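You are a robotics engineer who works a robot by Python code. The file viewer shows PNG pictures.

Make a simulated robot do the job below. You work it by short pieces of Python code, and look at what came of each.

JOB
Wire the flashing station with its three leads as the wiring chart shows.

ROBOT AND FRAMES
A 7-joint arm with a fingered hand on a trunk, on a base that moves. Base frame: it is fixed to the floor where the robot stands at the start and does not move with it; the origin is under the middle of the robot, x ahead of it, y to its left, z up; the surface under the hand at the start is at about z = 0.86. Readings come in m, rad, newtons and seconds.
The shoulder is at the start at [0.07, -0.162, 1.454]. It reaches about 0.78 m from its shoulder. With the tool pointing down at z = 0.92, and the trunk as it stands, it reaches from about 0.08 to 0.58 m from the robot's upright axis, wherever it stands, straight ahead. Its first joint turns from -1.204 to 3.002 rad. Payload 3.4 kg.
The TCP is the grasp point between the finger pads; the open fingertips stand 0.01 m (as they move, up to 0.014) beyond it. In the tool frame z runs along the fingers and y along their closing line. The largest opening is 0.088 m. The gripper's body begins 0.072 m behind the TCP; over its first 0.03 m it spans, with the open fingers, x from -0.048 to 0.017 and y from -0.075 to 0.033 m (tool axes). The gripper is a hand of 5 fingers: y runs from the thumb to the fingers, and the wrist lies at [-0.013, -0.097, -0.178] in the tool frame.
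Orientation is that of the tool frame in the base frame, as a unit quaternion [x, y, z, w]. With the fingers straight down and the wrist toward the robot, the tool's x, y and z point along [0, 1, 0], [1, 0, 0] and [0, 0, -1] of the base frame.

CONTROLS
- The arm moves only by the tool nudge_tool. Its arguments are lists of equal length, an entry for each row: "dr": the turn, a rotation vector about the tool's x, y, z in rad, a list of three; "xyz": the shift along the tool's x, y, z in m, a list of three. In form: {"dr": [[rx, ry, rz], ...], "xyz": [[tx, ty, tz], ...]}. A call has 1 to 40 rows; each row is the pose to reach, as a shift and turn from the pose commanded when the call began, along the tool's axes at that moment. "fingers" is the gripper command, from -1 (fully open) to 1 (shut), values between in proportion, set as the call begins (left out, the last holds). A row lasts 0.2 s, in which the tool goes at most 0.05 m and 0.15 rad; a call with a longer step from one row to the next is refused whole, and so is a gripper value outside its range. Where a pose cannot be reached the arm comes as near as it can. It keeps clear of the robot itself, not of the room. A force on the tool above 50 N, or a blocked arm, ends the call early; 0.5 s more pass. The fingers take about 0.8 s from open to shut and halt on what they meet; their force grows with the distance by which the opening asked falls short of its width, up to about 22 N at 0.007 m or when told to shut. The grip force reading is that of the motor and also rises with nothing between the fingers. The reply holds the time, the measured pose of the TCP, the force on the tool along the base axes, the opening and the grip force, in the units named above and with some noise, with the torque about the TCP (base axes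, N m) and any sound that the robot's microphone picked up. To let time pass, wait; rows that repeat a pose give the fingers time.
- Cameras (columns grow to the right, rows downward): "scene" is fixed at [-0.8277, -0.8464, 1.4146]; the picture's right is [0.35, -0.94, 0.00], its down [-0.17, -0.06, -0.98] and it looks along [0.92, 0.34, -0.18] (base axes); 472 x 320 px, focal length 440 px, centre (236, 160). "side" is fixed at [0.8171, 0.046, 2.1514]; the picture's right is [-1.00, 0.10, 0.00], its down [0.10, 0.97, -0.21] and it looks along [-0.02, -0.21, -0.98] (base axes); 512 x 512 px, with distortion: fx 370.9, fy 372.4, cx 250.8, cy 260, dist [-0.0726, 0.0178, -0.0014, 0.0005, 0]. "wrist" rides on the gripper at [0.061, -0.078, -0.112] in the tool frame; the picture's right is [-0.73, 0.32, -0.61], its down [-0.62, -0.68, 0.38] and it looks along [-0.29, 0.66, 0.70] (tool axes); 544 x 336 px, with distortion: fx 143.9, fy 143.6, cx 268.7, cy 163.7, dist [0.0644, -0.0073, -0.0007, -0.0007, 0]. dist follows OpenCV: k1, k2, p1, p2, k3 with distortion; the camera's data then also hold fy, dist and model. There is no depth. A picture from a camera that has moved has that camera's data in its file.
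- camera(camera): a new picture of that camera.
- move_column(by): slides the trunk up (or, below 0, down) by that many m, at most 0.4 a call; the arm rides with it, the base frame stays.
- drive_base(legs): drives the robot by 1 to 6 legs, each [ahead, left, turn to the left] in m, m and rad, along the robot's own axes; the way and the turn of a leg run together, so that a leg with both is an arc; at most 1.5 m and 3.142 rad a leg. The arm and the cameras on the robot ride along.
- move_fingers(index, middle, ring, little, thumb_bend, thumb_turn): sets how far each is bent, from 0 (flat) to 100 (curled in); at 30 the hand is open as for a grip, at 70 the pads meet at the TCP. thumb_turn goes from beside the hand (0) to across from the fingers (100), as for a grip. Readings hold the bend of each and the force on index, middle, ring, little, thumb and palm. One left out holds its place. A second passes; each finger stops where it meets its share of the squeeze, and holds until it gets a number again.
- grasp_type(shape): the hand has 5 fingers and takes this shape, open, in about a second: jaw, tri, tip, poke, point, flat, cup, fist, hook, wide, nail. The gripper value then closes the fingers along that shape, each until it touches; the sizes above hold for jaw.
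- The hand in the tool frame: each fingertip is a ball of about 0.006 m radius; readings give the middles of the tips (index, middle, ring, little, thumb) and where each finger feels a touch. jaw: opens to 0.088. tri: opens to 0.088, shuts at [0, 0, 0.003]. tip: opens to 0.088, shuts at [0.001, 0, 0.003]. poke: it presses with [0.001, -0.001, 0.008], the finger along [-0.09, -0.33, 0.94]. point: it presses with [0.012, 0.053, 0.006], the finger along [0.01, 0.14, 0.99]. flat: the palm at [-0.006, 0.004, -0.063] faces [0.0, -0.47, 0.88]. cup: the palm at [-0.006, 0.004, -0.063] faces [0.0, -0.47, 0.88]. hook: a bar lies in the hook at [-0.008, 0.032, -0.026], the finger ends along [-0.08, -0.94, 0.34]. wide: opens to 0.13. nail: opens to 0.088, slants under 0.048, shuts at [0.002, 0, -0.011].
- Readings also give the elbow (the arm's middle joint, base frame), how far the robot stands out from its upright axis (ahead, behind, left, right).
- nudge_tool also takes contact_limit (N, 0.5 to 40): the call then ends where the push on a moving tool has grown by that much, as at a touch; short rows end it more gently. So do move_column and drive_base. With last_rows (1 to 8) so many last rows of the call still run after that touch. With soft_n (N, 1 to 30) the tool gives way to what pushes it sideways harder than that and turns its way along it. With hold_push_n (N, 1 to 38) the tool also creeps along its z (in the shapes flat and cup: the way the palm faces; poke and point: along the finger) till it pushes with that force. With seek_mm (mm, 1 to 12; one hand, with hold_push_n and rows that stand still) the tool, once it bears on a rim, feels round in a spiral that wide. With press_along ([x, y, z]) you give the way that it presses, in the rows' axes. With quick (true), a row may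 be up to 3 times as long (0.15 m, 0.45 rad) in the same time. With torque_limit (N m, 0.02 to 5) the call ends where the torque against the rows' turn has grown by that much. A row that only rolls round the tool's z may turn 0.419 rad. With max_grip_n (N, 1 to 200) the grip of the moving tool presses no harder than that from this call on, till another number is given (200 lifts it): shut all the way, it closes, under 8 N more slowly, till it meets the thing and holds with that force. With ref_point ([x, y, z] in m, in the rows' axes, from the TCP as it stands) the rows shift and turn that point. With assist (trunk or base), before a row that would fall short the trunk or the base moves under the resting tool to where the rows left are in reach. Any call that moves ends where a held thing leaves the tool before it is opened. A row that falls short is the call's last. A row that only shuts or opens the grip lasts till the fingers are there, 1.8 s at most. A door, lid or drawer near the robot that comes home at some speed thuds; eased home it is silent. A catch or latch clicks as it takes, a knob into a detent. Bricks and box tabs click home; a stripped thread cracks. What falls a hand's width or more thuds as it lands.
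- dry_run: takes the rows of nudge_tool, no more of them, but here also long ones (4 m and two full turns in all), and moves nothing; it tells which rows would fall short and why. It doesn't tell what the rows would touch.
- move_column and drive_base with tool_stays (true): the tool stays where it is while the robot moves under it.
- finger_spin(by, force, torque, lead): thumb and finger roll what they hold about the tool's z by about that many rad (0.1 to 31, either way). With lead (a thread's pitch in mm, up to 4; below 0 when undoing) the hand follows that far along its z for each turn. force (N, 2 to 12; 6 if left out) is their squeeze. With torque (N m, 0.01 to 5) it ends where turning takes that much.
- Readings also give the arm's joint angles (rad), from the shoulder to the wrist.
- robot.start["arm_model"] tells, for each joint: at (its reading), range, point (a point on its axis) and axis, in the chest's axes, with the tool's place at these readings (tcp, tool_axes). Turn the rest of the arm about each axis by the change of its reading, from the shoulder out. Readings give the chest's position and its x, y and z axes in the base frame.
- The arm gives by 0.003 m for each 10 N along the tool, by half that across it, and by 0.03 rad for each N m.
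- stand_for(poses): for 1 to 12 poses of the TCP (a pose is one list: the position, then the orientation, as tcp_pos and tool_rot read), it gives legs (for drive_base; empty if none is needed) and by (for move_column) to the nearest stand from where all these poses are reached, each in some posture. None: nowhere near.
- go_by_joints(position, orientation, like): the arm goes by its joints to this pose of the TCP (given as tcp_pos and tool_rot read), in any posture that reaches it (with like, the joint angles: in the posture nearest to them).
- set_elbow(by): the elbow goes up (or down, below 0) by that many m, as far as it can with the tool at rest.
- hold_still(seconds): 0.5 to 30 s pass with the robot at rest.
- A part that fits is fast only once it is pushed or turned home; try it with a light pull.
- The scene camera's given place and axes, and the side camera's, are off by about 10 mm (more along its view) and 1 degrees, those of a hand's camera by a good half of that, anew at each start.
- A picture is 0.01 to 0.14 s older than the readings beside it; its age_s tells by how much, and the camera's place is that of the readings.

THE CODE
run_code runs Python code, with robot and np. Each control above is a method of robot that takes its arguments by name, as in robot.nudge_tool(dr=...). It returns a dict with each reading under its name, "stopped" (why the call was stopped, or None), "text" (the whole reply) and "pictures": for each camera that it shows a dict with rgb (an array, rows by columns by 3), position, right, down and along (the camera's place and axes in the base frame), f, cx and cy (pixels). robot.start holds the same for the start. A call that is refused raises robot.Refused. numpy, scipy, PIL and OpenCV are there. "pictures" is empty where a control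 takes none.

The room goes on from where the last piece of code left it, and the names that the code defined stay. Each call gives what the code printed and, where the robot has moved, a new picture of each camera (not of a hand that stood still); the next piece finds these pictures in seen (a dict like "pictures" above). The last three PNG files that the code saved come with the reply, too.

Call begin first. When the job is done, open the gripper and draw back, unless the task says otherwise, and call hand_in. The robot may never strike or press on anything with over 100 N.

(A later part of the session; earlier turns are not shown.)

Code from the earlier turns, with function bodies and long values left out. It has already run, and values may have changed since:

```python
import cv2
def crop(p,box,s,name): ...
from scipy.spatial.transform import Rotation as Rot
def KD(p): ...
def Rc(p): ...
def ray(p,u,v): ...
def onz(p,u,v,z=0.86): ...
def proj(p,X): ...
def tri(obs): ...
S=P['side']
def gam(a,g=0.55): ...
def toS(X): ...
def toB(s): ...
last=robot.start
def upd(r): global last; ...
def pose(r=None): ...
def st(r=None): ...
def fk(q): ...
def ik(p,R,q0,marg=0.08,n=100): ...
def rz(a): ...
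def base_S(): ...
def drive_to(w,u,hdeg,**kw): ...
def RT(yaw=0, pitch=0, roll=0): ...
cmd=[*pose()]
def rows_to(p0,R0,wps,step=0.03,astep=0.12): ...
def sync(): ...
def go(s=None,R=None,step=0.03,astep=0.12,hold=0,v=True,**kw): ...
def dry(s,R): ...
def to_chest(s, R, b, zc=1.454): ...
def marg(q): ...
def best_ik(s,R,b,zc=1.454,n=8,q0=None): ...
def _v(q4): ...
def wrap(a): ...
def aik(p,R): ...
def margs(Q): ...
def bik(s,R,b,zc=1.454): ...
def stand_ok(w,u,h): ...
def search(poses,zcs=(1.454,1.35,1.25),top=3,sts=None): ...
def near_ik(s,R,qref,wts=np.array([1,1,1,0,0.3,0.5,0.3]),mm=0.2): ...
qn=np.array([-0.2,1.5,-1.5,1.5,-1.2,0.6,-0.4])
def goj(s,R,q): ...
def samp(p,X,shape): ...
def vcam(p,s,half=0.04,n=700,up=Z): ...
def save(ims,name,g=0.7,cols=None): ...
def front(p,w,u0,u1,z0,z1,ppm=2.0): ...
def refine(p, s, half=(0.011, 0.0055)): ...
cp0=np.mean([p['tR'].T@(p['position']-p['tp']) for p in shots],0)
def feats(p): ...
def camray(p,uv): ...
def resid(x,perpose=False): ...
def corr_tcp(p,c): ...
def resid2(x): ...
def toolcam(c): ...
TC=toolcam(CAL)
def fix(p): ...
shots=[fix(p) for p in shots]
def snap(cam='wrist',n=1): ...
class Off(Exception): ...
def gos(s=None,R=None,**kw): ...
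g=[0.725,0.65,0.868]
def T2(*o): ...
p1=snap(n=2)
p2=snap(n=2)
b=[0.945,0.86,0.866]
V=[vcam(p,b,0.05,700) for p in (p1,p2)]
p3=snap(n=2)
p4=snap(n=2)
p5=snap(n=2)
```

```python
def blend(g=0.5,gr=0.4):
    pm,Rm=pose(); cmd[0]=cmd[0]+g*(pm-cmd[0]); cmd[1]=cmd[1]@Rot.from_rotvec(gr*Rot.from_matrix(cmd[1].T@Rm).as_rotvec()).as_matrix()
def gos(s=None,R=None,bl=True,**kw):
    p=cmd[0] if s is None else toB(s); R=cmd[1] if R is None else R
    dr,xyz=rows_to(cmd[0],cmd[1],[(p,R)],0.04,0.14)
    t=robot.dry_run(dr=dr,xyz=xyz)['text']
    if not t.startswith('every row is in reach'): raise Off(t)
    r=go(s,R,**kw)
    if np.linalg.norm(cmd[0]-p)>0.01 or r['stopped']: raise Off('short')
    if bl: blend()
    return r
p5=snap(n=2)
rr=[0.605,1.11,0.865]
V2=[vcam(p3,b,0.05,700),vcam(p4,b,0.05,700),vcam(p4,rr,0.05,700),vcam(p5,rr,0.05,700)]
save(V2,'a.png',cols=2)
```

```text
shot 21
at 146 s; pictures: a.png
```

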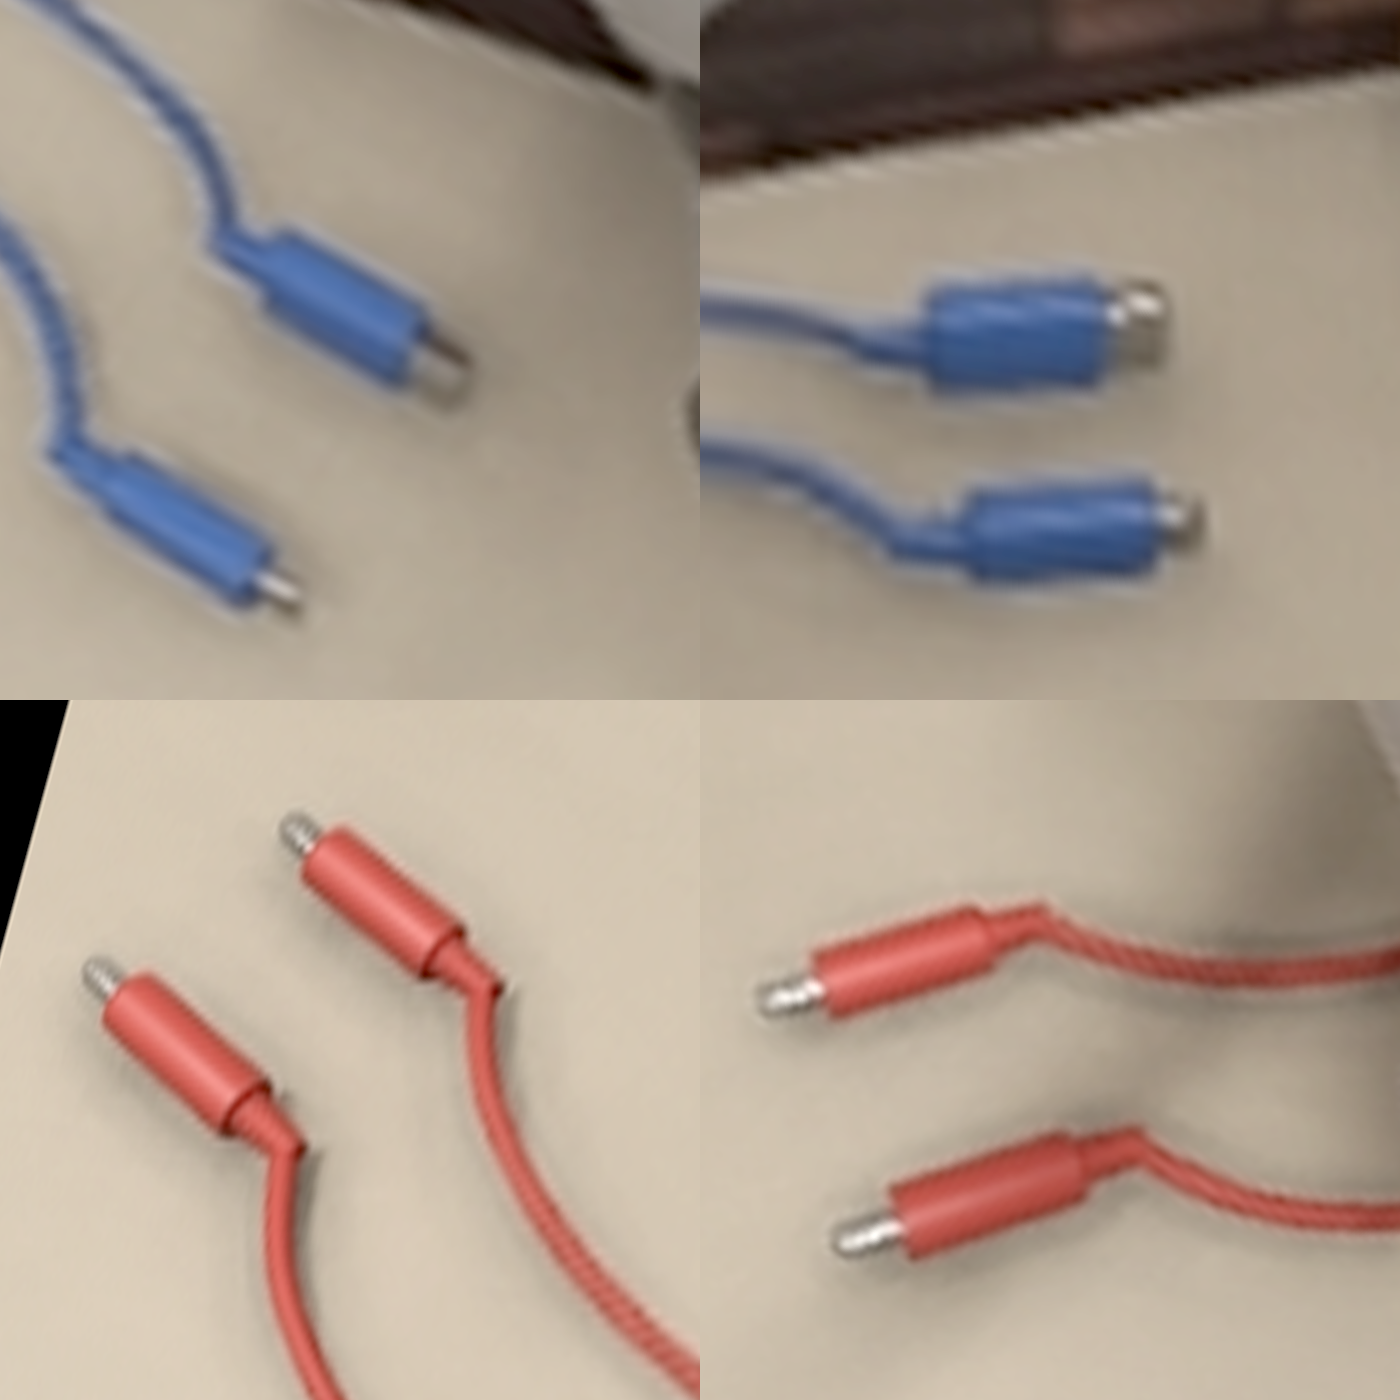

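```python
print('blue A'); a0=T2((V[0],175,303),(V[1],165,312),(V2[0],218,240),(V2[1],155,345)); a1=T2((V[0],478,328),(V[1],470,322),(V2[0],462,382),(V2[1],465,325))
print('blue C'); c0=T2((V[0],140,540),(V[1],142,545),(V2[0],58,447),(V2[1],192,545)); c1=T2((V[0],452,565),(V[1],462,555),(V2[0],303,605),(V2[1],502,523))
print('red near'); r0=T2((V2[2],293,450),(V2[3],440,444)); r1=T2((V2[2],92,266),(V2[3],135,543))
print('red far'); s0=T2((V2[2],490,290),(V2[3],343,216)); s1=T2((V2[2],290,122),(V2[3],60,303))
for x,y in ((a0,a1),(c0,c1),(r0,r1),(s0,s1)): d=y-x; print(np.linalg.norm(d),np.degrees(np.arctan2(d[1],d[0])))
print('wall',toS(onz(V[0],300,58)),toS(onz(V[1],200,90)),toS(onz(V2[1],350,125)))
# dock upright and supply
def m(p,s): return proj(p,toB(s))[0].round(0)
ims=[]
for i in (4,9,10,11):
    ims.append(cv2.resize(shots[i]['rgb'][:220,:400],None,fx=2,fy=2,interpolation=cv2.INTER_CUBIC))
save(ims,'a.png',cols=2)
```

```text
blue A
[0.9556 0.8855 0.8656] [[-6.8, 5.2], [2.1, 3.1], [2.8, -4.4], [3.8, -3.9]]
[0.9459 0.8424 0.8672] [[-6.3, 2.5], [0.6, 5.7], [5.2, 1.7], [-0.4, -7.9]]
blue C
[0.9159 0.8914 0.8639] [[-0.5, 6.3], [0.1, 4.7], [3.4, -2.4], [-2.4, -7.3]]
[0.9082 0.8502 0.8636] [[-2.1, 4.9], [-0.0, 9.5], [4.5, -4.4], [-0.7, -8.6]]
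red near
[0.602  1.0914 0.8651] [[-1.9, 2.1], [-0.9, -2.7]]
[0.5644 1.1135 0.8649] [[-0.6, 0.6], [-0.3, -0.9]]
red far
[0.6216 1.1254 0.8654] [[-0.5, 0.8], [-0.3, -0.8]]
[0.5841 1.1478 0.8645] [[-1.0, 1.6], [-0.8, -1.9]]
0.044174857665219266 -102.68979925407508
0.041932817794517956 -100.5332529702034
0.04356565766661905 149.51840389928006
0.04373656404011776 149.08739696445426
wall [1.0107 0.8616 0.86  ] [1.0119 0.8767 0.86  ] [1.0078 0.8404 0.86  ]
at 146 s; pictures: a.png
```

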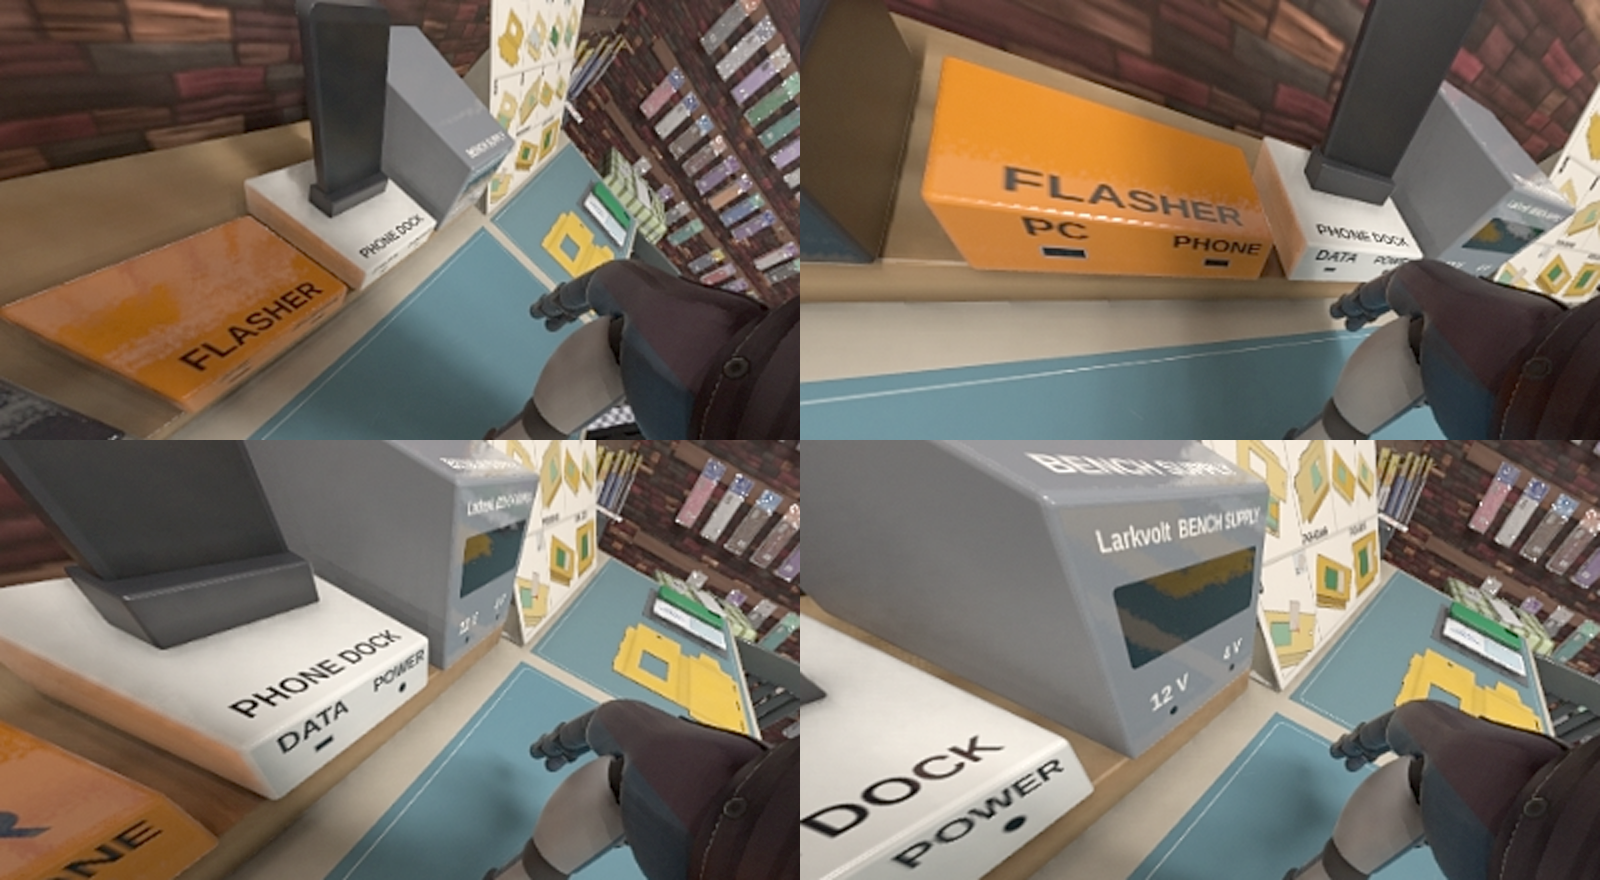

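```python
def onw(p,u,v,w):
    d=toS(ray(p,u,v));o=toS(p['position']);return o+d*(w-o[0])/d[0]
print('supply top L',onw(shots[11],120,32.5,0.8242),'top R',onw(shots[11],232,29,0.823),'bottom',onw(shots[11],167,158,0.8242))
print('dock top',onw(shots[10],124,156,0.826),'upright foot',toS(onz(shots[10],82,104,0.926)),toS(onz(shots[10],159,81,0.926)))
print('poster',toS(onz(shots[11],240,125,0.86)))
print('computer top',onw(shots[8],(877-600)/1.5,107/1.5,0.829))
stands=[(w,u,h) for w in np.arange(0.05,0.51,0.05) for u in np.arange(0.0,0.7,0.05) for h in range(-30,121,15) if stand_ok(w,u,h)]
print(len(stands))
for u in (0.664,0.577,0.513,0.432):
    print('ins',u); search([([0.815,u,0.906],RT(0,20,90)),([0.74,u,0.92],RT(0,20,90))],zcs=(1.45,1.35,1.25),top=3)
print('pick'); search([([0.752,0.65,0.87],RT(-85,20))],top=4)
print('both'); res=search([([0.752,0.65,0.87],RT(-85,20)),([0.815,0.664,0.906],RT(0,20,90))],top=4)
```

```text
supply top L [0.8242 0.3212 1.0016] top R [0.823  0.1998 0.998 ] bottom [0.8242 0.3186 0.8925]
dock top [0.826  0.46   0.9275] upright foot [0.8876 0.4344 0.926 ] [0.8852 0.3604 0.926 ]
poster [0.8014 0.1701 0.86  ]
computer top [0.829  0.6338 0.9406]
921
ins 0.664
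   [ 0.91  0.3   0.35 45.    1.35] [ 0.51  0.67 -1.24  1.56 -0.11 -0.5  -2.05]
   [ 0.89  0.25  0.55 30.    1.35] [ 0.67  0.94 -1.56  1.62 -0.65 -0.16 -1.46]
   [ 0.89  0.25  0.45 45.    1.35] [ 0.65  0.97 -1.56  1.62 -0.58 -0.36 -1.37]
ins 0.577
   [ 0.97  0.45  0.5  15.    1.45] [ 0.27  0.66 -1.58  1.55 -1.14 -0.33 -1.42]
   [ 0.94  0.4   0.5  30.    1.45] [ 0.16  0.8  -1.41  1.53 -1.35 -0.38 -1.09]
   [ 0.91  0.4   0.45 30.    1.45] [ 0.25  0.69 -1.45  1.51 -1.09 -0.4  -1.31]
ins 0.513
   [ 0.96  0.45  0.45 15.    1.45] [ 0.26  0.69 -1.57  1.55 -1.22 -0.32 -1.34]
   [ 0.95  0.45  0.5  15.    1.45] [ 0.21  0.8  -1.54  1.56 -1.58 -0.3  -1.  ]
   [ 0.94  0.4   0.45 30.    1.45] [ 0.14  0.82 -1.4   1.53 -1.43 -0.38 -1.01]
ins 0.432
   [ 0.97  0.45  0.35 15.    1.45] [ 0.28  0.64 -1.59  1.54 -1.11 -0.33 -1.44]
   [ 0.97  0.45  0.45 15.    1.45] [ 0.17  0.86 -1.51  1.55 -1.84 -0.31 -0.75]
   [0.96 0.5  0.5  0.   1.45] [-0.2   0.76 -0.9   1.54 -1.05  0.31 -1.98]
pick
   [ 0.21  0.25  0.55 90.    1.25] [-0.89  1.73 -0.46  1.24 -0.43  1.2   0.57]
   [ 0.21  0.3   0.5  75.    1.35] [ 1.1   1.   -2.28  0.99  2.52 -1.2  -2.3 ]
   [ 0.17  0.25  0.55 90.    1.35] [ 0.76  1.21 -2.37  0.78 -0.17  1.24  0.4 ]
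   [ 0.15  0.4   0.5  30.    1.25] [ 1.53  0.09 -2.41  1.23  2.52 -1.26 -1.92]
both
   [ 0.21  0.25  0.55 90.    1.25] [-0.74  0.19  1.3   1.64 -1.6   1.01 -1.09]
   [ 0.21  0.3   0.5  75.    1.35] [-0.45  1.32 -0.85  1.59 -1.36 -0.69 -0.37]
   [ 0.17  0.25  0.55 90.    1.35] [-0.64  0.24  1.13  1.25  1.72 -0.88  1.67]
   [ 0.15  0.4   0.5  30.    1.25] [ 1.18  0.88 -2.13  2.1  -0.37 -0.68 -1.47]
at 146 s; pictures: none, as the robot has not moved
```

```python
gos([0.63,1.05,1.02],RT(140)); gos([0.72,0.72,1.04],RT(60)); gos([0.70,0.62,1.02],RT(0))
sts=[(w,u,h) for w in np.arange(0.15,0.36,0.025) for u in np.arange(0.45,0.68,0.025) for h in (70,80,90,100,110) if stand_ok(w,u,h)]
for pp in (20,12):
  res=search([([0.752,0.65,0.87],RT(-85,pp)),([0.752,0.65,0.93],RT(-85,pp)),([0.712,0.645,0.87],RT(-84,pp))],zcs=(1.35,1.3,1.25,1.2),top=5,sts=sts)
for zc in (1.35,1.3,1.25,1.2):
    print(zc,[bik(s,R,base_S(),zc)[0].round(2) for s,R in [([0.752,0.65,0.87],RT(-85,20)),([0.712,0.645,0.87],RT(-84,20)),([0.815,0.664,0.906],RT(0,20,90)),([0.815,0.577,0.906],RT(0,20,90))]])
```

```text
t 149.2 stop None S [0.6322 1.0511 1.0194] F [ 0.1 -0.2 -0.3] open 0.0821 grip 0.1 q [ 0.84  0.95 -0.89  1.47 -2.56  1.26 -2.01]
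Traceback (most recent call last):
  File "code26", line 2, in <module>
    gos([0.63,1.05,1.02],RT(140)); gos([0.72,0.72,1.04],RT(60)); gos([0.70,0.62,1.02],RT(0))
                                   ~~~^^^^^^^^^^^^^^^^^^^^^^^^^
  File "code23", line 8, in gos
    if not t.startswith('every row is in reach'): raise Off(t)
                                                  ^^^^^^^^^^^^
Off: would fall short: row 6, 7, 8, 9, 10 (row 6: joint 3, 6 at its end (1 is at the shoulder); short by 0.012 m and 0.052 rad; another posture of the arm reaches the last pose; with assist the robot looks for a place from which the rows are in reach)
fingertips at the last pose, as now bent (base frame): [[1.029, -0.143, 1.038], [1.014, -0.146, 1.037], [0.992, -0.093, 1.086], [0.982, -0.094, 1.092], [1.006, -0.046, 1.039]]
at 150 s; pictures: scene, wrist, side
```

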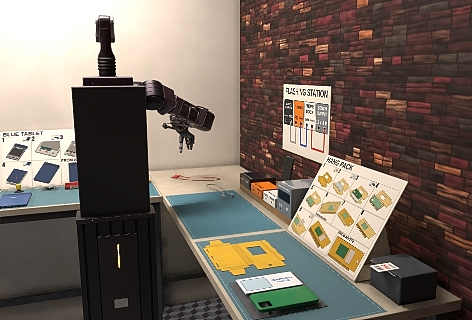

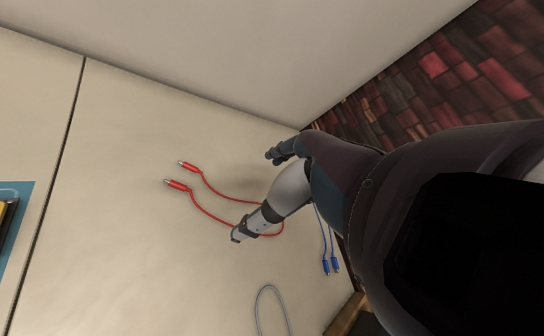

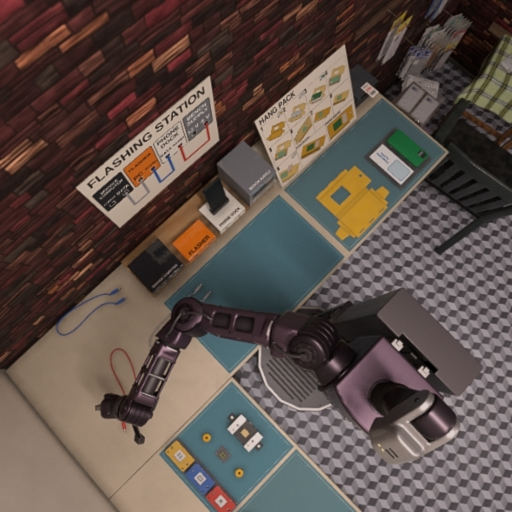

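```python
def chest_pose():
    return np.array(last['chest position']),np.array(last['chest axes']).T
def jpath(q1,q0=None,n=8):
    q0=np.array(last['joint angles']) if q0 is None else q0
    o,Rr=chest_pose()
    for t in np.linspace(0,1,n):
        p,R,pts,_=fk(q0+(q1-q0)*t); print('  tcp',toS(o+Rr@p).round(3),'cam',toS(o+Rr@(p+R@cp0)).round(3),'wr',toS(o+Rr@pts[5]).round(3),'el',toS(o+Rr@pts[3]).round(3))
q,m_,el=near_ik([0.70,0.62,1.02],RT(0),qn); print(q,m_); jpath(q)
sts=[(w,u,h) for w in np.arange(0.15,0.36,0.025) for u in np.arange(0.45,0.68,0.025) for h in (70,80,90,100,110) if stand_ok(w,u,h)]
for pp in (20,12):
  res=search([([0.752,0.65,0.87],RT(-85,pp)),([0.752,0.65,0.93],RT(-85,pp)),([0.712,0.645,0.87],RT(-84,pp))],zcs=(1.35,1.3,1.25,1.2),top=5,sts=sts)
for zc in (1.35,1.3,1.25,1.2):
    print(zc,[np.round(bik(s,R,base_S(),zc)[0],2) for s,R in [([0.752,0.65,0.87],RT(-85,20)),([0.712,0.645,0.87],RT(-84,20)),([0.815,0.664,0.906],RT(0,20,90)),([0.815,0.577,0.906],RT(0,20,90))]])
```

```text
[-0.151   1.966  -0.8387  1.9984 -1.3924  1.1614  0.1122] 0.25229132997726245
  tcp [0.628 1.052 1.021] cam [0.532 1.032 1.132] wr [0.574 0.969 1.198] el [0.637 0.714 1.208]
  tcp [0.649 0.987 0.982] cam [0.575 0.997 1.11 ] wr [0.61  0.925 1.171] el [0.661 0.671 1.215]
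  tcp [0.666 0.92  0.959] cam [0.62  0.957 1.094] wr [0.639 0.88  1.156] el [0.681 0.632 1.234]
  tcp [0.681 0.854 0.95 ] cam [0.663 0.912 1.085] wr [0.662 0.836 1.151] el [0.694 0.601 1.263]
  tcp [0.693 0.79  0.953] cam [0.702 0.862 1.082] wr [0.678 0.797 1.155] el [0.702 0.579 1.3  ]
  tcp [0.701 0.73  0.967] cam [0.734 0.808 1.088] wr [0.687 0.764 1.166] el [0.703 0.569 1.341]
  tcp [0.704 0.674 0.989] cam [0.754 0.752 1.104] wr [0.691 0.739 1.181] el [0.698 0.572 1.383]
  tcp [0.702 0.623 1.02 ] cam [0.761 0.7   1.132] wr [0.688 0.72  1.198] el [0.687 0.586 1.423]
   [ 0.26  0.27  0.53 90.    1.25] [-0.74  1.81 -0.57  1.56 -0.48  1.    0.74]
   [ 0.24  0.27  0.53 90.    1.2 ] [-0.65  2.01 -0.78  1.68 -0.26  0.98  0.58]
   [ 0.23  0.27  0.53 90.    1.3 ] [ 0.49  1.53 -1.6   1.4   2.36 -1.1  -2.24]
   [ 0.23  0.27  0.53 80.    1.2 ] [-0.82  2.03 -0.36  1.67 -0.48  1.05  0.83]
   [ 0.21  0.25  0.55 90.    1.25] [-0.69  1.79 -0.69  1.48 -0.44  1.04  0.63]
   [ 0.35  0.27  0.53 90.    1.25] [-0.5   1.81 -0.83  1.6  -0.39  0.91  0.56]
   [ 0.31  0.27  0.5  90.    1.25] [-0.66  1.82 -0.63  1.57 -0.38  0.94  0.61]
   [ 0.29  0.27  0.53 90.    1.3 ] [-0.8   1.6  -0.41  1.46 -0.62  0.97  0.69]
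   [ 0.29  0.27  0.53 90.    1.35] [ 0.58  1.42 -1.86  1.27 -0.54  0.95  0.6 ]
   [ 0.28  0.27  0.53 80.    1.2 ] [-0.68  2.02 -0.51  1.72 -0.4   0.96  0.67]
1.35 [np.int64(-9), np.float64(0.18), np.float64(0.59), np.float64(0.48)]
1.3 [np.float64(0.02), np.float64(0.17), np.float64(0.54), np.float64(0.41)]
1.25 [np.float64(-0.0), np.float64(0.11), np.float64(0.48), np.float64(0.36)]
1.2 [np.float64(0.08), np.float64(0.24), np.float64(0.52), np.float64(0.31)]
at 150 s; pictures: none, as the robot has not moved
```

```python
goj([0.70,0.62,1.02],RT(0),q)
drive_to(0.27,0.52,90); sync()
gos([0.72,0.60,1.06],RT(-20))
upd(robot.move_column(by=float(1.25-last['chest position'][2]))); sync(); st(); print(last['chest position'],last['stands out'])
qp=np.array([-0.7,1.8,-0.6,1.5,-0.45,1.0,0.7])
for s,R in [([0.73,0.65,0.96],RT(-85,20)),([0.752,0.65,0.90],RT(-85,20)),([0.752,0.65,0.873],RT(-85,20))]:
    print(near_ik(s,R,qp,mm=0.3)); dry(s,R)
```

```text
t 155.2 stop None S [0.7003 0.62   1.02  ] F [ 0.9 -0.1  0.3] open 0.0821 grip 0.1 q [-0.13  1.97 -0.85  2.02 -1.4   1.16  0.13]
base [ 0.269  0.522 90.121] None
t 159.6 stop None S [0.7197 0.5963 1.0582] F [ 0.  -0.4 -0.3] open 0.0821 grip 0.1 q [ 0.02  2.17 -1.2   2.1  -1.08  0.98  0.09]
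t 161.5 stop None S [0.719  0.5972 0.9824] F [ 0.7 -0.9  0.1] open 0.0821 grip 0.0 q [ 0.02  2.17 -1.2   2.1  -1.08  0.98  0.09]
[0.574, 0.1237, 1.2497] [0.261, 0.261, 0.261, 0.56]
(array([-0.5861,  2.1002, -0.8846,  1.6201, -0.1616,  1.1078,  0.4961]), np.float64(0.305917270592738), array([ 0.1614, -0.4358,  0.1042]))
every row is in reach
fingertips at the last pose, as now bent (base frame): [[0.928, -0.118, 0.96], [0.937, -0.108, 0.954], [0.997, -0.127, 0.996], [1.006, -0.12, 0.998], [1.002, -0.184, 0.959]]
(array([-0.8601,  1.9168, -0.6009,  1.3865, -0.231 ,  1.1383,  0.5234]), np.float64(0.2754470492647889), array([ 0.1539, -0.4541,  0.0407]))
every row is in reach
fingertips at the last pose, as now bent (base frame): [[0.942, -0.135, 0.9], [0.951, -0.125, 0.894], [1.011, -0.144, 0.936], [1.02, -0.137, 0.939], [1.017, -0.201, 0.899]]
(array([-0.883 ,  1.757 , -0.4002,  1.3137, -0.465 ,  1.1783,  0.6743]), np.float64(0.23543122099954727), array([ 0.123 , -0.4637,  0.0091]))
every row is in reach
fingertips at the last pose, as now bent (base frame): [[0.942, -0.135, 0.873], [0.952, -0.125, 0.867], [1.011, -0.144, 0.909], [1.02, -0.137, 0.912], [1.017, -0.201, 0.872]]
at 163 s; pictures: scene, wrist, side
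```

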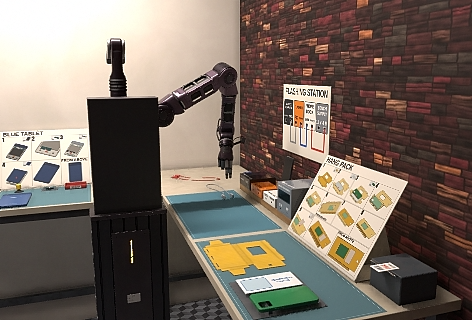

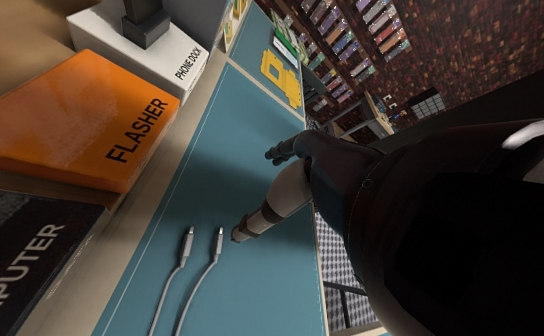

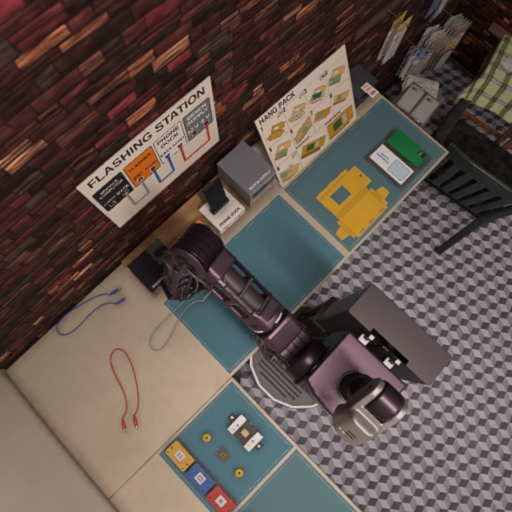

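```python
def box(x0,x1,hy,hz):
    c=np.array([[x,y,z] for x in (x0,x1) for y in (-hy,hy) for z in (-hz,hz)])
    return [(c[i],c[j]) for i in range(8) for j in range(i) if bin(i^j).count('1')==1]
# plug frame: origin at the body's front, x forward, y thin, z wide
MOD={'A':box(-0.025,0,0.004,0.008)+box(0,0.009,0.00225,0.006)+[(np.array([-0.035,0,0]),np.array([-0.025,0,0]))],
     'C':box(-0.025,0,0.00325,0.006)+box(0,0.007,0.0013,0.0042)+[(np.array([-0.035,0,0]),np.array([-0.025,0,0]))],
     'B':box(-0.025,0,0.005,0.005)+box(0,0.009,0.00275,0.00275)+[(np.array([-0.035,0,0]),np.array([-0.025,0,0]))]}
def draw(v,kind,o,R,col=(0,255,0)):
    im=np.ascontiguousarray(v['rgb'])
    for a,b in MOD[kind]:
        uv=proj(v,[o+R@a,o+R@b]); cv2.line(im,tuple((uv[0]*16).astype(int)),tuple((uv[1]*16).astype(int)),col,1,cv2.LINE_AA,4)
    v['rgb']=im; return v
def dots(v,Xs,col=(255,255,0),r=None):
    im=np.ascontiguousarray(v['rgb'])
    for X in Xs:
        uv=proj(v,X)[0]; rad=3 if r is None else v['f']*r/np.linalg.norm(X-v['position'])
        cv2.circle(im,tuple((uv*16).astype(int)),int(rad*16),col,1,cv2.LINE_AA,4)
    v['rgb']=im; return v
def tipsB(p): return [p['tp']+p['tR']@np.array(p['tips'][i]) for i in (0,1,4)]
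gos([0.735,0.65,0.97],RT(-85.5,20),fingers=0.4)
gos([0.752,0.652,0.915],RT(-85.5,20),hold=1,contact_limit=5); p1=snap(n=2)
G1=(toB([0.7528,0.6372,0.868]),RT(-85.5)); G2=(toB([0.7133,0.6333,0.868]),RT(-84))
ims=[]
for p in (p1,shots[15],shots[16],shots[8]):
    v=vcam(p,[0.735,0.65,0.87],0.04,600); draw(v,'A',*G1); draw(v,'A',*G2); ims.append(v)
save(ims,'a.png',cols=2)
sc=snap('scene'); crop(gam(sc['rgb']),(170,110,310,220),7,'b.png')
```

```text
t 167.9 stop None S [0.7365 0.6494 0.9702] F [ 0.1 -0.2 -0.1] open 0.0262 grip 0.0 q [-0.1   1.98 -1.04  1.64 -0.51  1.21  0.8 ]
t 170.6 stop None S [0.7527 0.6509 0.9158] F [-0.9 -0.4  0.2] open 0.0262 grip 0.2 q [-0.15  1.8  -0.97  1.46 -0.6   1.23  0.8 ]
shot 22
at 171 s; pictures: scene, wrist, side, a.png, b.png
```

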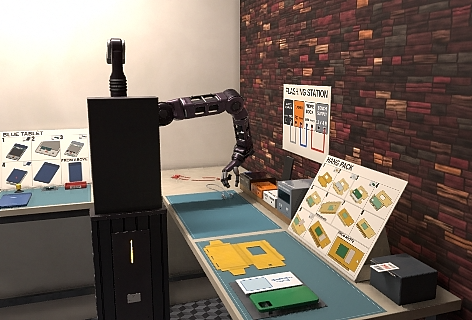

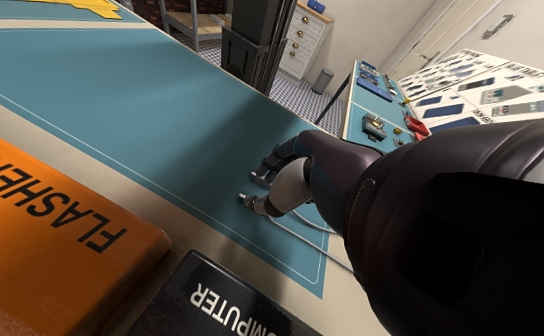

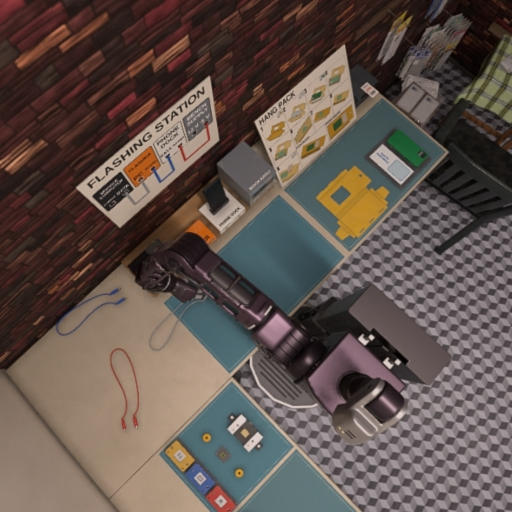

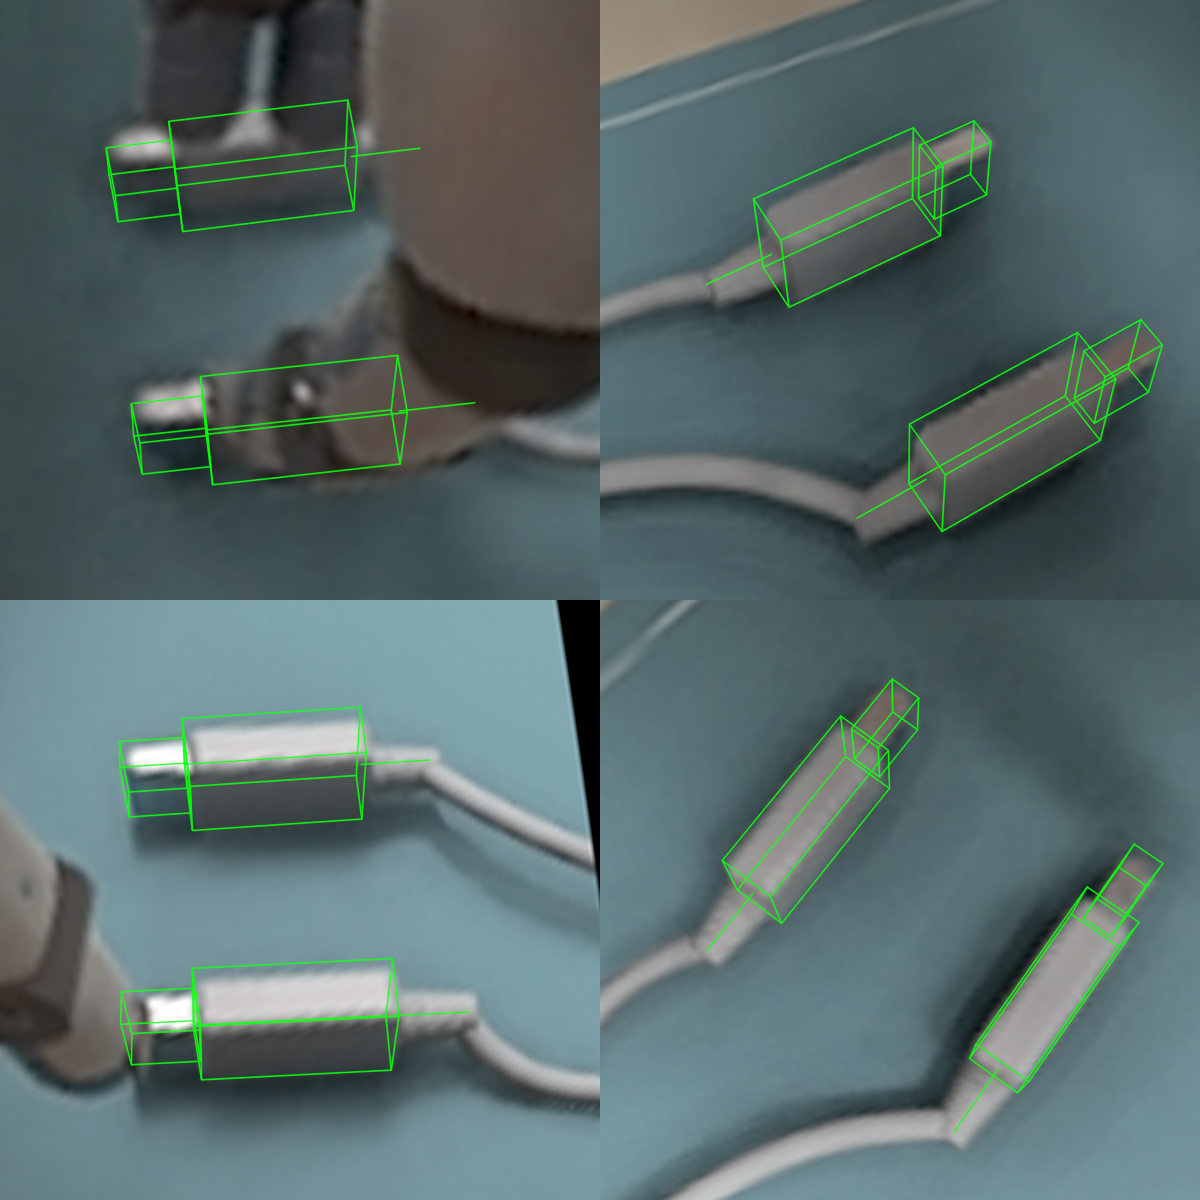

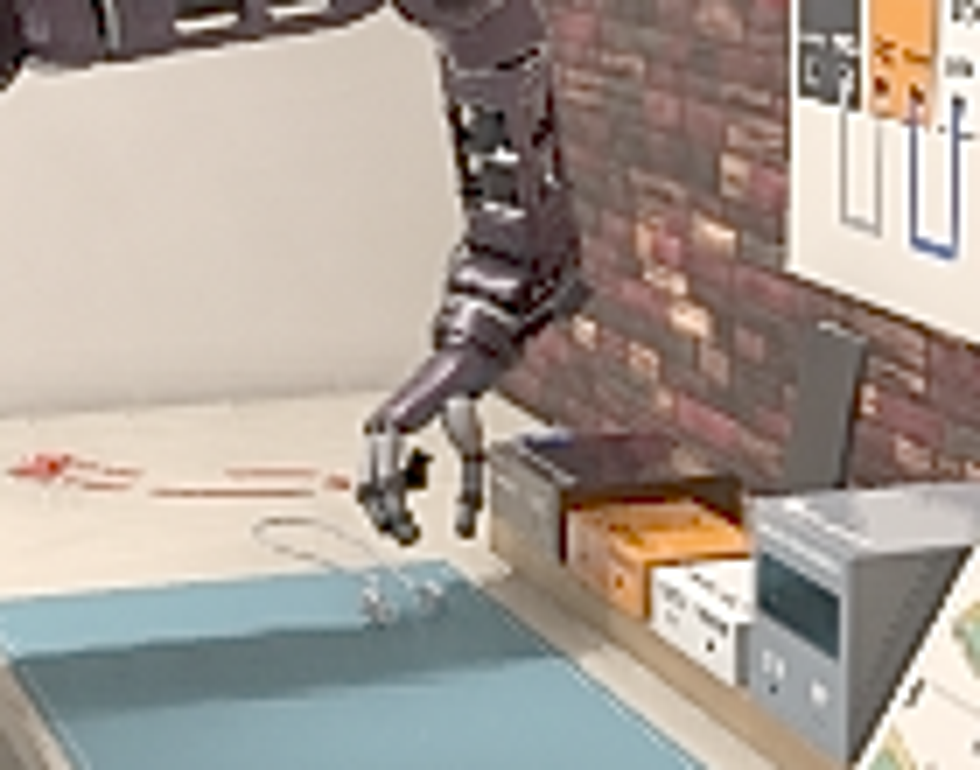

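```python
def extra(r=None):
    r=r or last
    return [l for l in r['text'].split('\n') if l.split(':')[0] not in r]
def fing(): print('tips',np.array(last['fingertips'])[[0,1,4]].round(4).tolist(),'ff',last['finger forces'],'bend',last['bend'],{k:v for k,v in last.items() if 'touch' in k or 'sound' in k or 'heard' in k},extra())
gos([0.7517,0.6517,0.885],RT(-85.5,20),contact_limit=4)
go([0.7517,0.6517,0.868],RT(-85.5,20),step=0.002,contact_limit=2.5); print(last['text'])
p1=snap(n=2); v=vcam(p1,[0.75,0.65,0.87],0.04,800); draw(v,'A',*G1); dots(v,tipsB(p1),r=0.006); save([v],'a.png',0.55)
```

```text
t 172.3 stop None S [0.7537 0.6522 0.8849] F [0.6 0.9 0.4] open 0.0262 grip 0.0 q [-0.16  1.69 -0.93  1.38 -0.66  1.24  0.83]
OFF 0.0057 0.008 stopped in row 9: the force on the tool changed by as much as was asked; the commanded pose now lies on the row's line, as far along as the tool got []
t 174.6 stop stopped in row 9: the force on the tool changed by as much as was asked; the commanded pose now lies on the row's line, as far along as the tool got S [0.7519 0.6535 0.8734] F [ 0.6  0.1 -0.1] open 0.0262 grip 0.1 q [-0.16  1.64 -0.91  1.34 -0.7   1.25  0.85]
time_s: 174.6
tcp_pos: [0.9831, -0.1611, 0.8734]
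tool_rot: [-0.367, 0.914, -0.065, -0.161]
contact_force: [0.4, -0.4, -0.1]
ft_torque: [-0.01, 0.0, -0.07]
opening: 0.0262
grip_force: 0.1
shape: tri
bend: [59.0, 58.0, 95.0, 96.0, 58.0, 100.0]
finger forces: [0.1, 0.2, 0.0, 0.0, 0.0, 0.1]
fingertips: [[0.0063, 0.0178, 0.0028], [-0.0079, 0.0184, 0.0029], [-0.0207, -0.0059, -0.0459], [-0.0304, -0.0072, -0.0519], [0.0002, -0.0196, 0.0021]]
joint angles: [-0.159, 1.644, -0.906, 1.342, -0.7, 1.25, 0.852]
elbow: [0.941, -0.1774, 1.2455]
joints allow a turn about the tool's z of: [2.967, -0.175]
trunk travel left (down, up): [-0.736, 0.204]
robot x, y, heading: [0.5733, 0.1262, 0.696]
stands out: [0.266, 0.261, 0.261, 0.636]
chest position: [0.5758, 0.1233, 1.2499]
chest axes: [[0.7666, 0.6421, 0.0003], [-0.6421, 0.7666, 0.0027], [0.0015, -0.0023, 1.0]]
stopped in row 9: the force on the tool changed by as much as was asked; the commanded pose now lies on the row's line, as far along as the tool got
shot 23
at 175 s; pictures: scene, wrist, side, a.png
```

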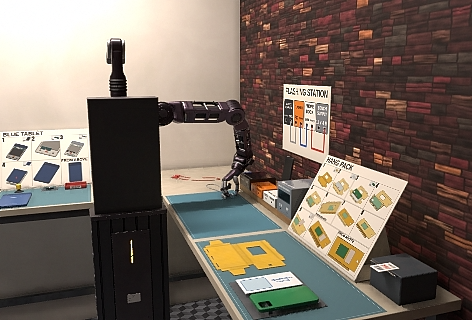

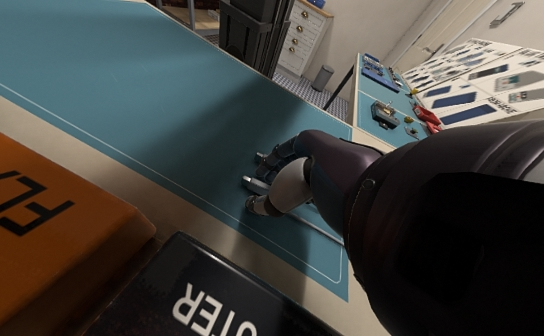

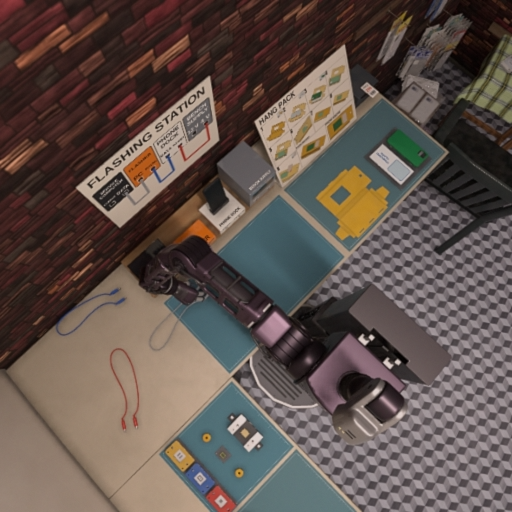

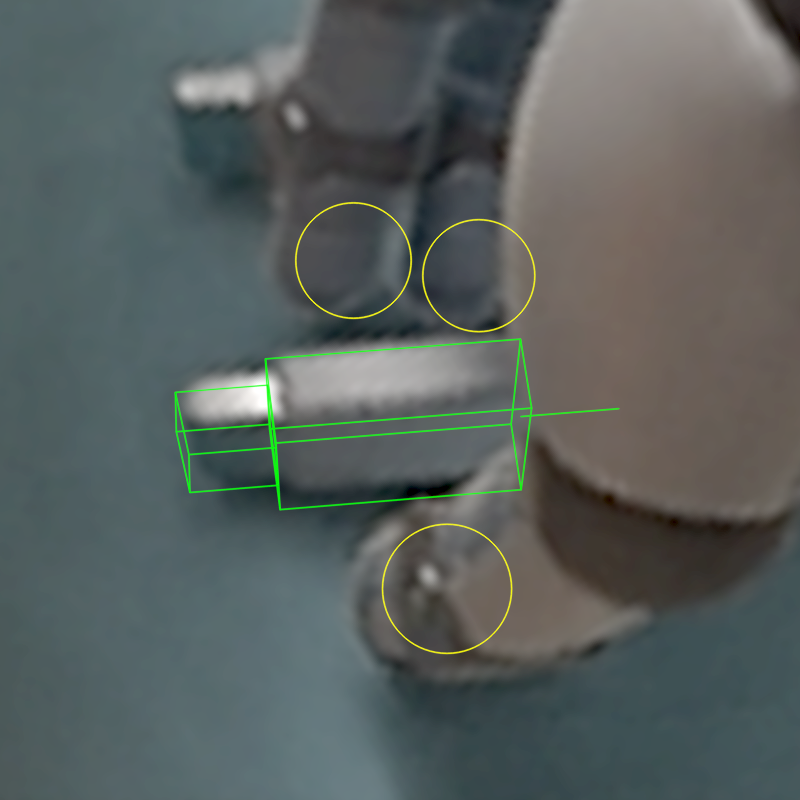

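```python
TCR=Rc(TC)
def toolpose(p):
    R=Rc(p)@TCR.T; return p['position']-R@TC['position'],R
def tipsB(p):
    o,R=toolpose(p); return [o+R@np.array(p['tips'][i]) for i in (0,1,4)]
def rel(d,dR=None,**kw):
    R=cmd[1] if dR is None else Rot.from_rotvec(toB(np.radians(dR))).as_matrix()@cmd[1]
    return go(toS(cmd[0])+np.array(d),R,**kw)
def tview(p,c=(0.005,0,0.003),half=0.03,n=700):
    # view in the tool frame
    q=dict(TC); q['rgb']=p['rgb']; return vcam(q,toS(np.array(c)),half,n,up=np.array([0,1.,0]))
rel([0,0,-0.0007])
go(fingers=1,max_grip_n=7,hold=2); fing()
go(fingers=1,max_grip_n=200,hold=2); fing()
rel([0,0,0.02],step=0.006); fing()
p1=snap(n=3)
Ry=lambda a:Rot.from_euler('y',a,degrees=True).as_matrix()
Rin=Ry(-20); oin=Rin@np.array([0.0145,0,0.0045])
v=tview(p1); v2=draw(tview(p1),'A',oin,Rin); dots(v2,np.array(p1['tips'])[[0,1,4]],r=0.006); save([v,v2],'a.png',0.55)
```

```text
t 175.2 stop None S [0.7515 0.6532 0.8729] F [-0.5  1.2  3.2] open 0.0263 grip 0.0 q [-0.16  1.64 -0.9   1.34 -0.71  1.25  0.85]
t 177.5 stop None S [0.7519 0.6534 0.8728] F [-1.2  0.2  2.5] open 0.0042 grip 6.7 q [-0.16  1.64 -0.9   1.34 -0.71  1.25  0.85]
tips [[0.0074, 0.0061, 0.004], [-0.0067, 0.0082, 0.0034], [-0.0007, -0.0099, 0.002]] ff [3.9, 5.0, 0.0, 0.0, 6.4, 0.0] bend [69.0, 69.0, 99.0, 100.0, 67.0, 100.0] {'touch': [[0.0067, 0.002, 0.0041], [-0.0088, 0.0039, 0.0056], None, None, [0.0005, -0.0045, 0.0025]]} []
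t 178.7 stop None S [0.7512 0.6524 0.873 ] F [ 0.  -1.2  4.6] open 0.0026 grip 22.6 q [-0.16  1.64 -0.9   1.34 -0.71  1.25  0.85]
tips [[0.0074, 0.0061, 0.004], [-0.0073, 0.0072, 0.0033], [0.0009, -0.0088, 0.0012]] ff [8.9, 12.0, 0.0, 0.0, 16.5, 0.1] bend [69.0, 70.0, 100.0, 100.0, 67.0, 100.0] {'touch': [[0.0067, 0.0018, 0.0035], [-0.0081, 0.0045, 0.0049], None, None, [-0.0001, -0.0051, 0.0019]]} []
t 180.2 stop None S [0.751  0.6544 0.8915] F [-0.  -0.5  0.8] open 0.0016 grip 15.7 q [-0.16  1.71 -0.92  1.4  -0.66  1.24  0.84]
tips [[0.0078, 0.0046, 0.0029], [-0.0077, 0.0073, 0.0034], [-0.0008, -0.0087, 0.0015]] ff [7.6, 6.8, 0.1, 0.1, 14.3, 0.0] bend [70.0, 69.0, 100.0, 100.0, 68.0, 100.0] {'touch': [[0.0081, 0.002, 0.0028], [-0.0096, 0.0041, 0.0031], None, None, [-0.0002, -0.0052, 0.0018]]} []
shot 24
at 180 s; pictures: scene, wrist, side, a.png
```

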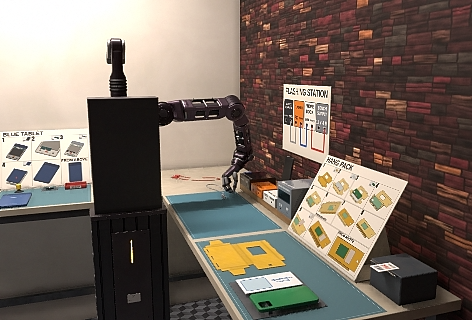

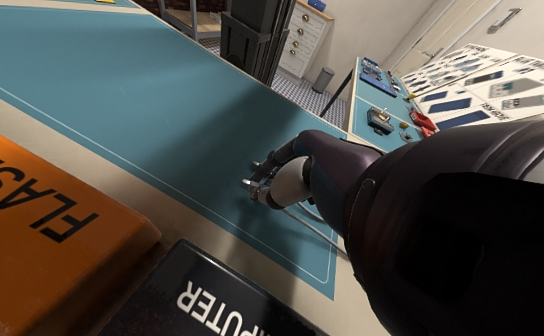

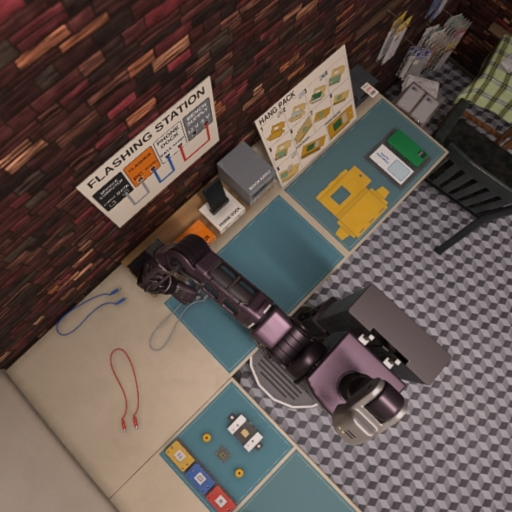

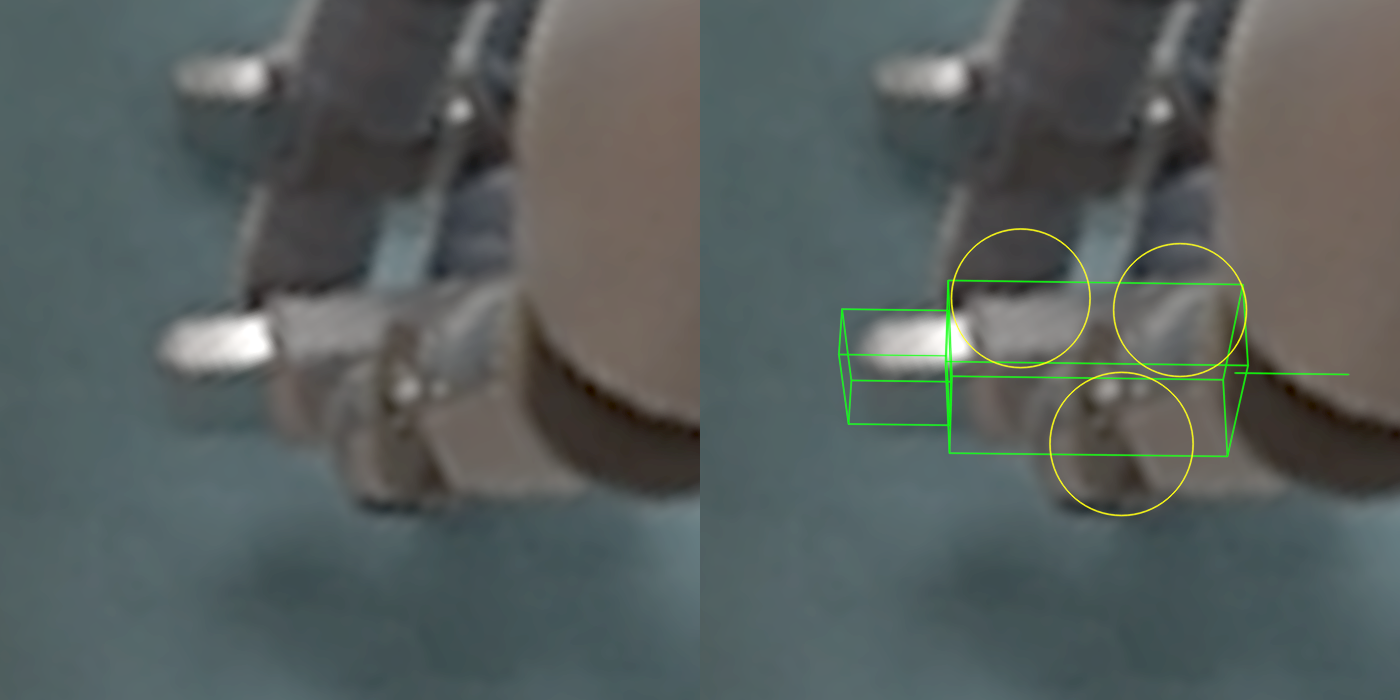

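```python
gos([0.73,0.65,0.94],RT(-80,20))
gos([0.72,0.64,0.95],RT(-10,20),astep=0.08)
for s,R in [([0.72,0.66,0.95],RT(0,20,45)),([0.72,0.66,0.95],RT(0,20,90)),([0.815,0.664,0.906],RT(0,20,90))]:
    print(near_ik(s,R,np.array(last['joint angles']),mm=0.35)); dry(s,R)
fing()
```

```text
t 181.3 stop None S [0.7287 0.6508 0.9383] F [-0.1 -0.2 -0.8] open 0.0012 grip 15.3 q [-0.14  1.9  -0.97  1.65 -0.64  1.17  0.82]
t 185.9 stop None S [0.7202 0.6393 0.9495] F [ 0.9  0.3 -0.4] open 0.0019 grip 16.1 q [-0.34  2.01 -0.73  2.21 -1.57  1.14  0.79]
(array([-0.6002,  2.2116, -1.18  ,  2.4518, -0.4655, -0.7086, -0.6454]), np.float64(0.061435586295544464), array([ 0.172 , -0.4214,  0.1289]))
every row is in reach
fingertips at the last pose, as now bent (base frame): [[0.97, -0.142, 0.946], [0.964, -0.131, 0.941], [0.92, -0.123, 0.984], [0.913, -0.114, 0.985], [0.972, -0.129, 0.954]]
(array([-0.8266, -0.1194,  1.2362,  2.1883, -1.7883,  0.9826, -0.7985]), np.float64(0.28203693297476434), array([-0.1511, -0.1479, -0.2169]))
would fall short: row 9, 10, 11 (row 9: joint 2, 5 at its end (1 is at the shoulder); short by 0.001 m and 0.052 rad; another posture of the arm reaches the last pose; with assist the robot looks for a place from which the rows are in reach)
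fingertips at the last pose, as now bent (base frame): [[0.972, -0.14, 0.945], [0.969, -0.127, 0.943], [0.908, -0.133, 0.954], [0.901, -0.125, 0.954], [0.968, -0.132, 0.958]]
(array([-0.8004,  0.1796,  1.17  ,  1.7465, -1.6324,  0.8703, -0.9718]), np.float64(0.35149283841977974), array([-0.1365, -0.239 , -0.2164]))
every row is in reach
fingertips at the last pose, as now bent (base frame): [[1.037, -0.21, 0.901], [1.033, -0.197, 0.899], [0.972, -0.203, 0.91], [0.965, -0.195, 0.91], [1.033, -0.202, 0.914]]
tips [[0.0092, 0.0027, 0.0027], [-0.0055, 0.0072, 0.004], [-0.0013, -0.0073, 0.0011]] ff [7.4, 6.6, 0.0, 0.0, 14.0, 0.1] bend [71.0, 68.0, 100.0, 100.0, 67.0, 100.0] {'touch': [[0.008, 0.0005, 0.0021], [-0.0069, 0.0062, 0.0038], None, None, [-0.0008, -0.0046, 0.0019]]} []
at 186 s; pictures: scene, wrist, side
```

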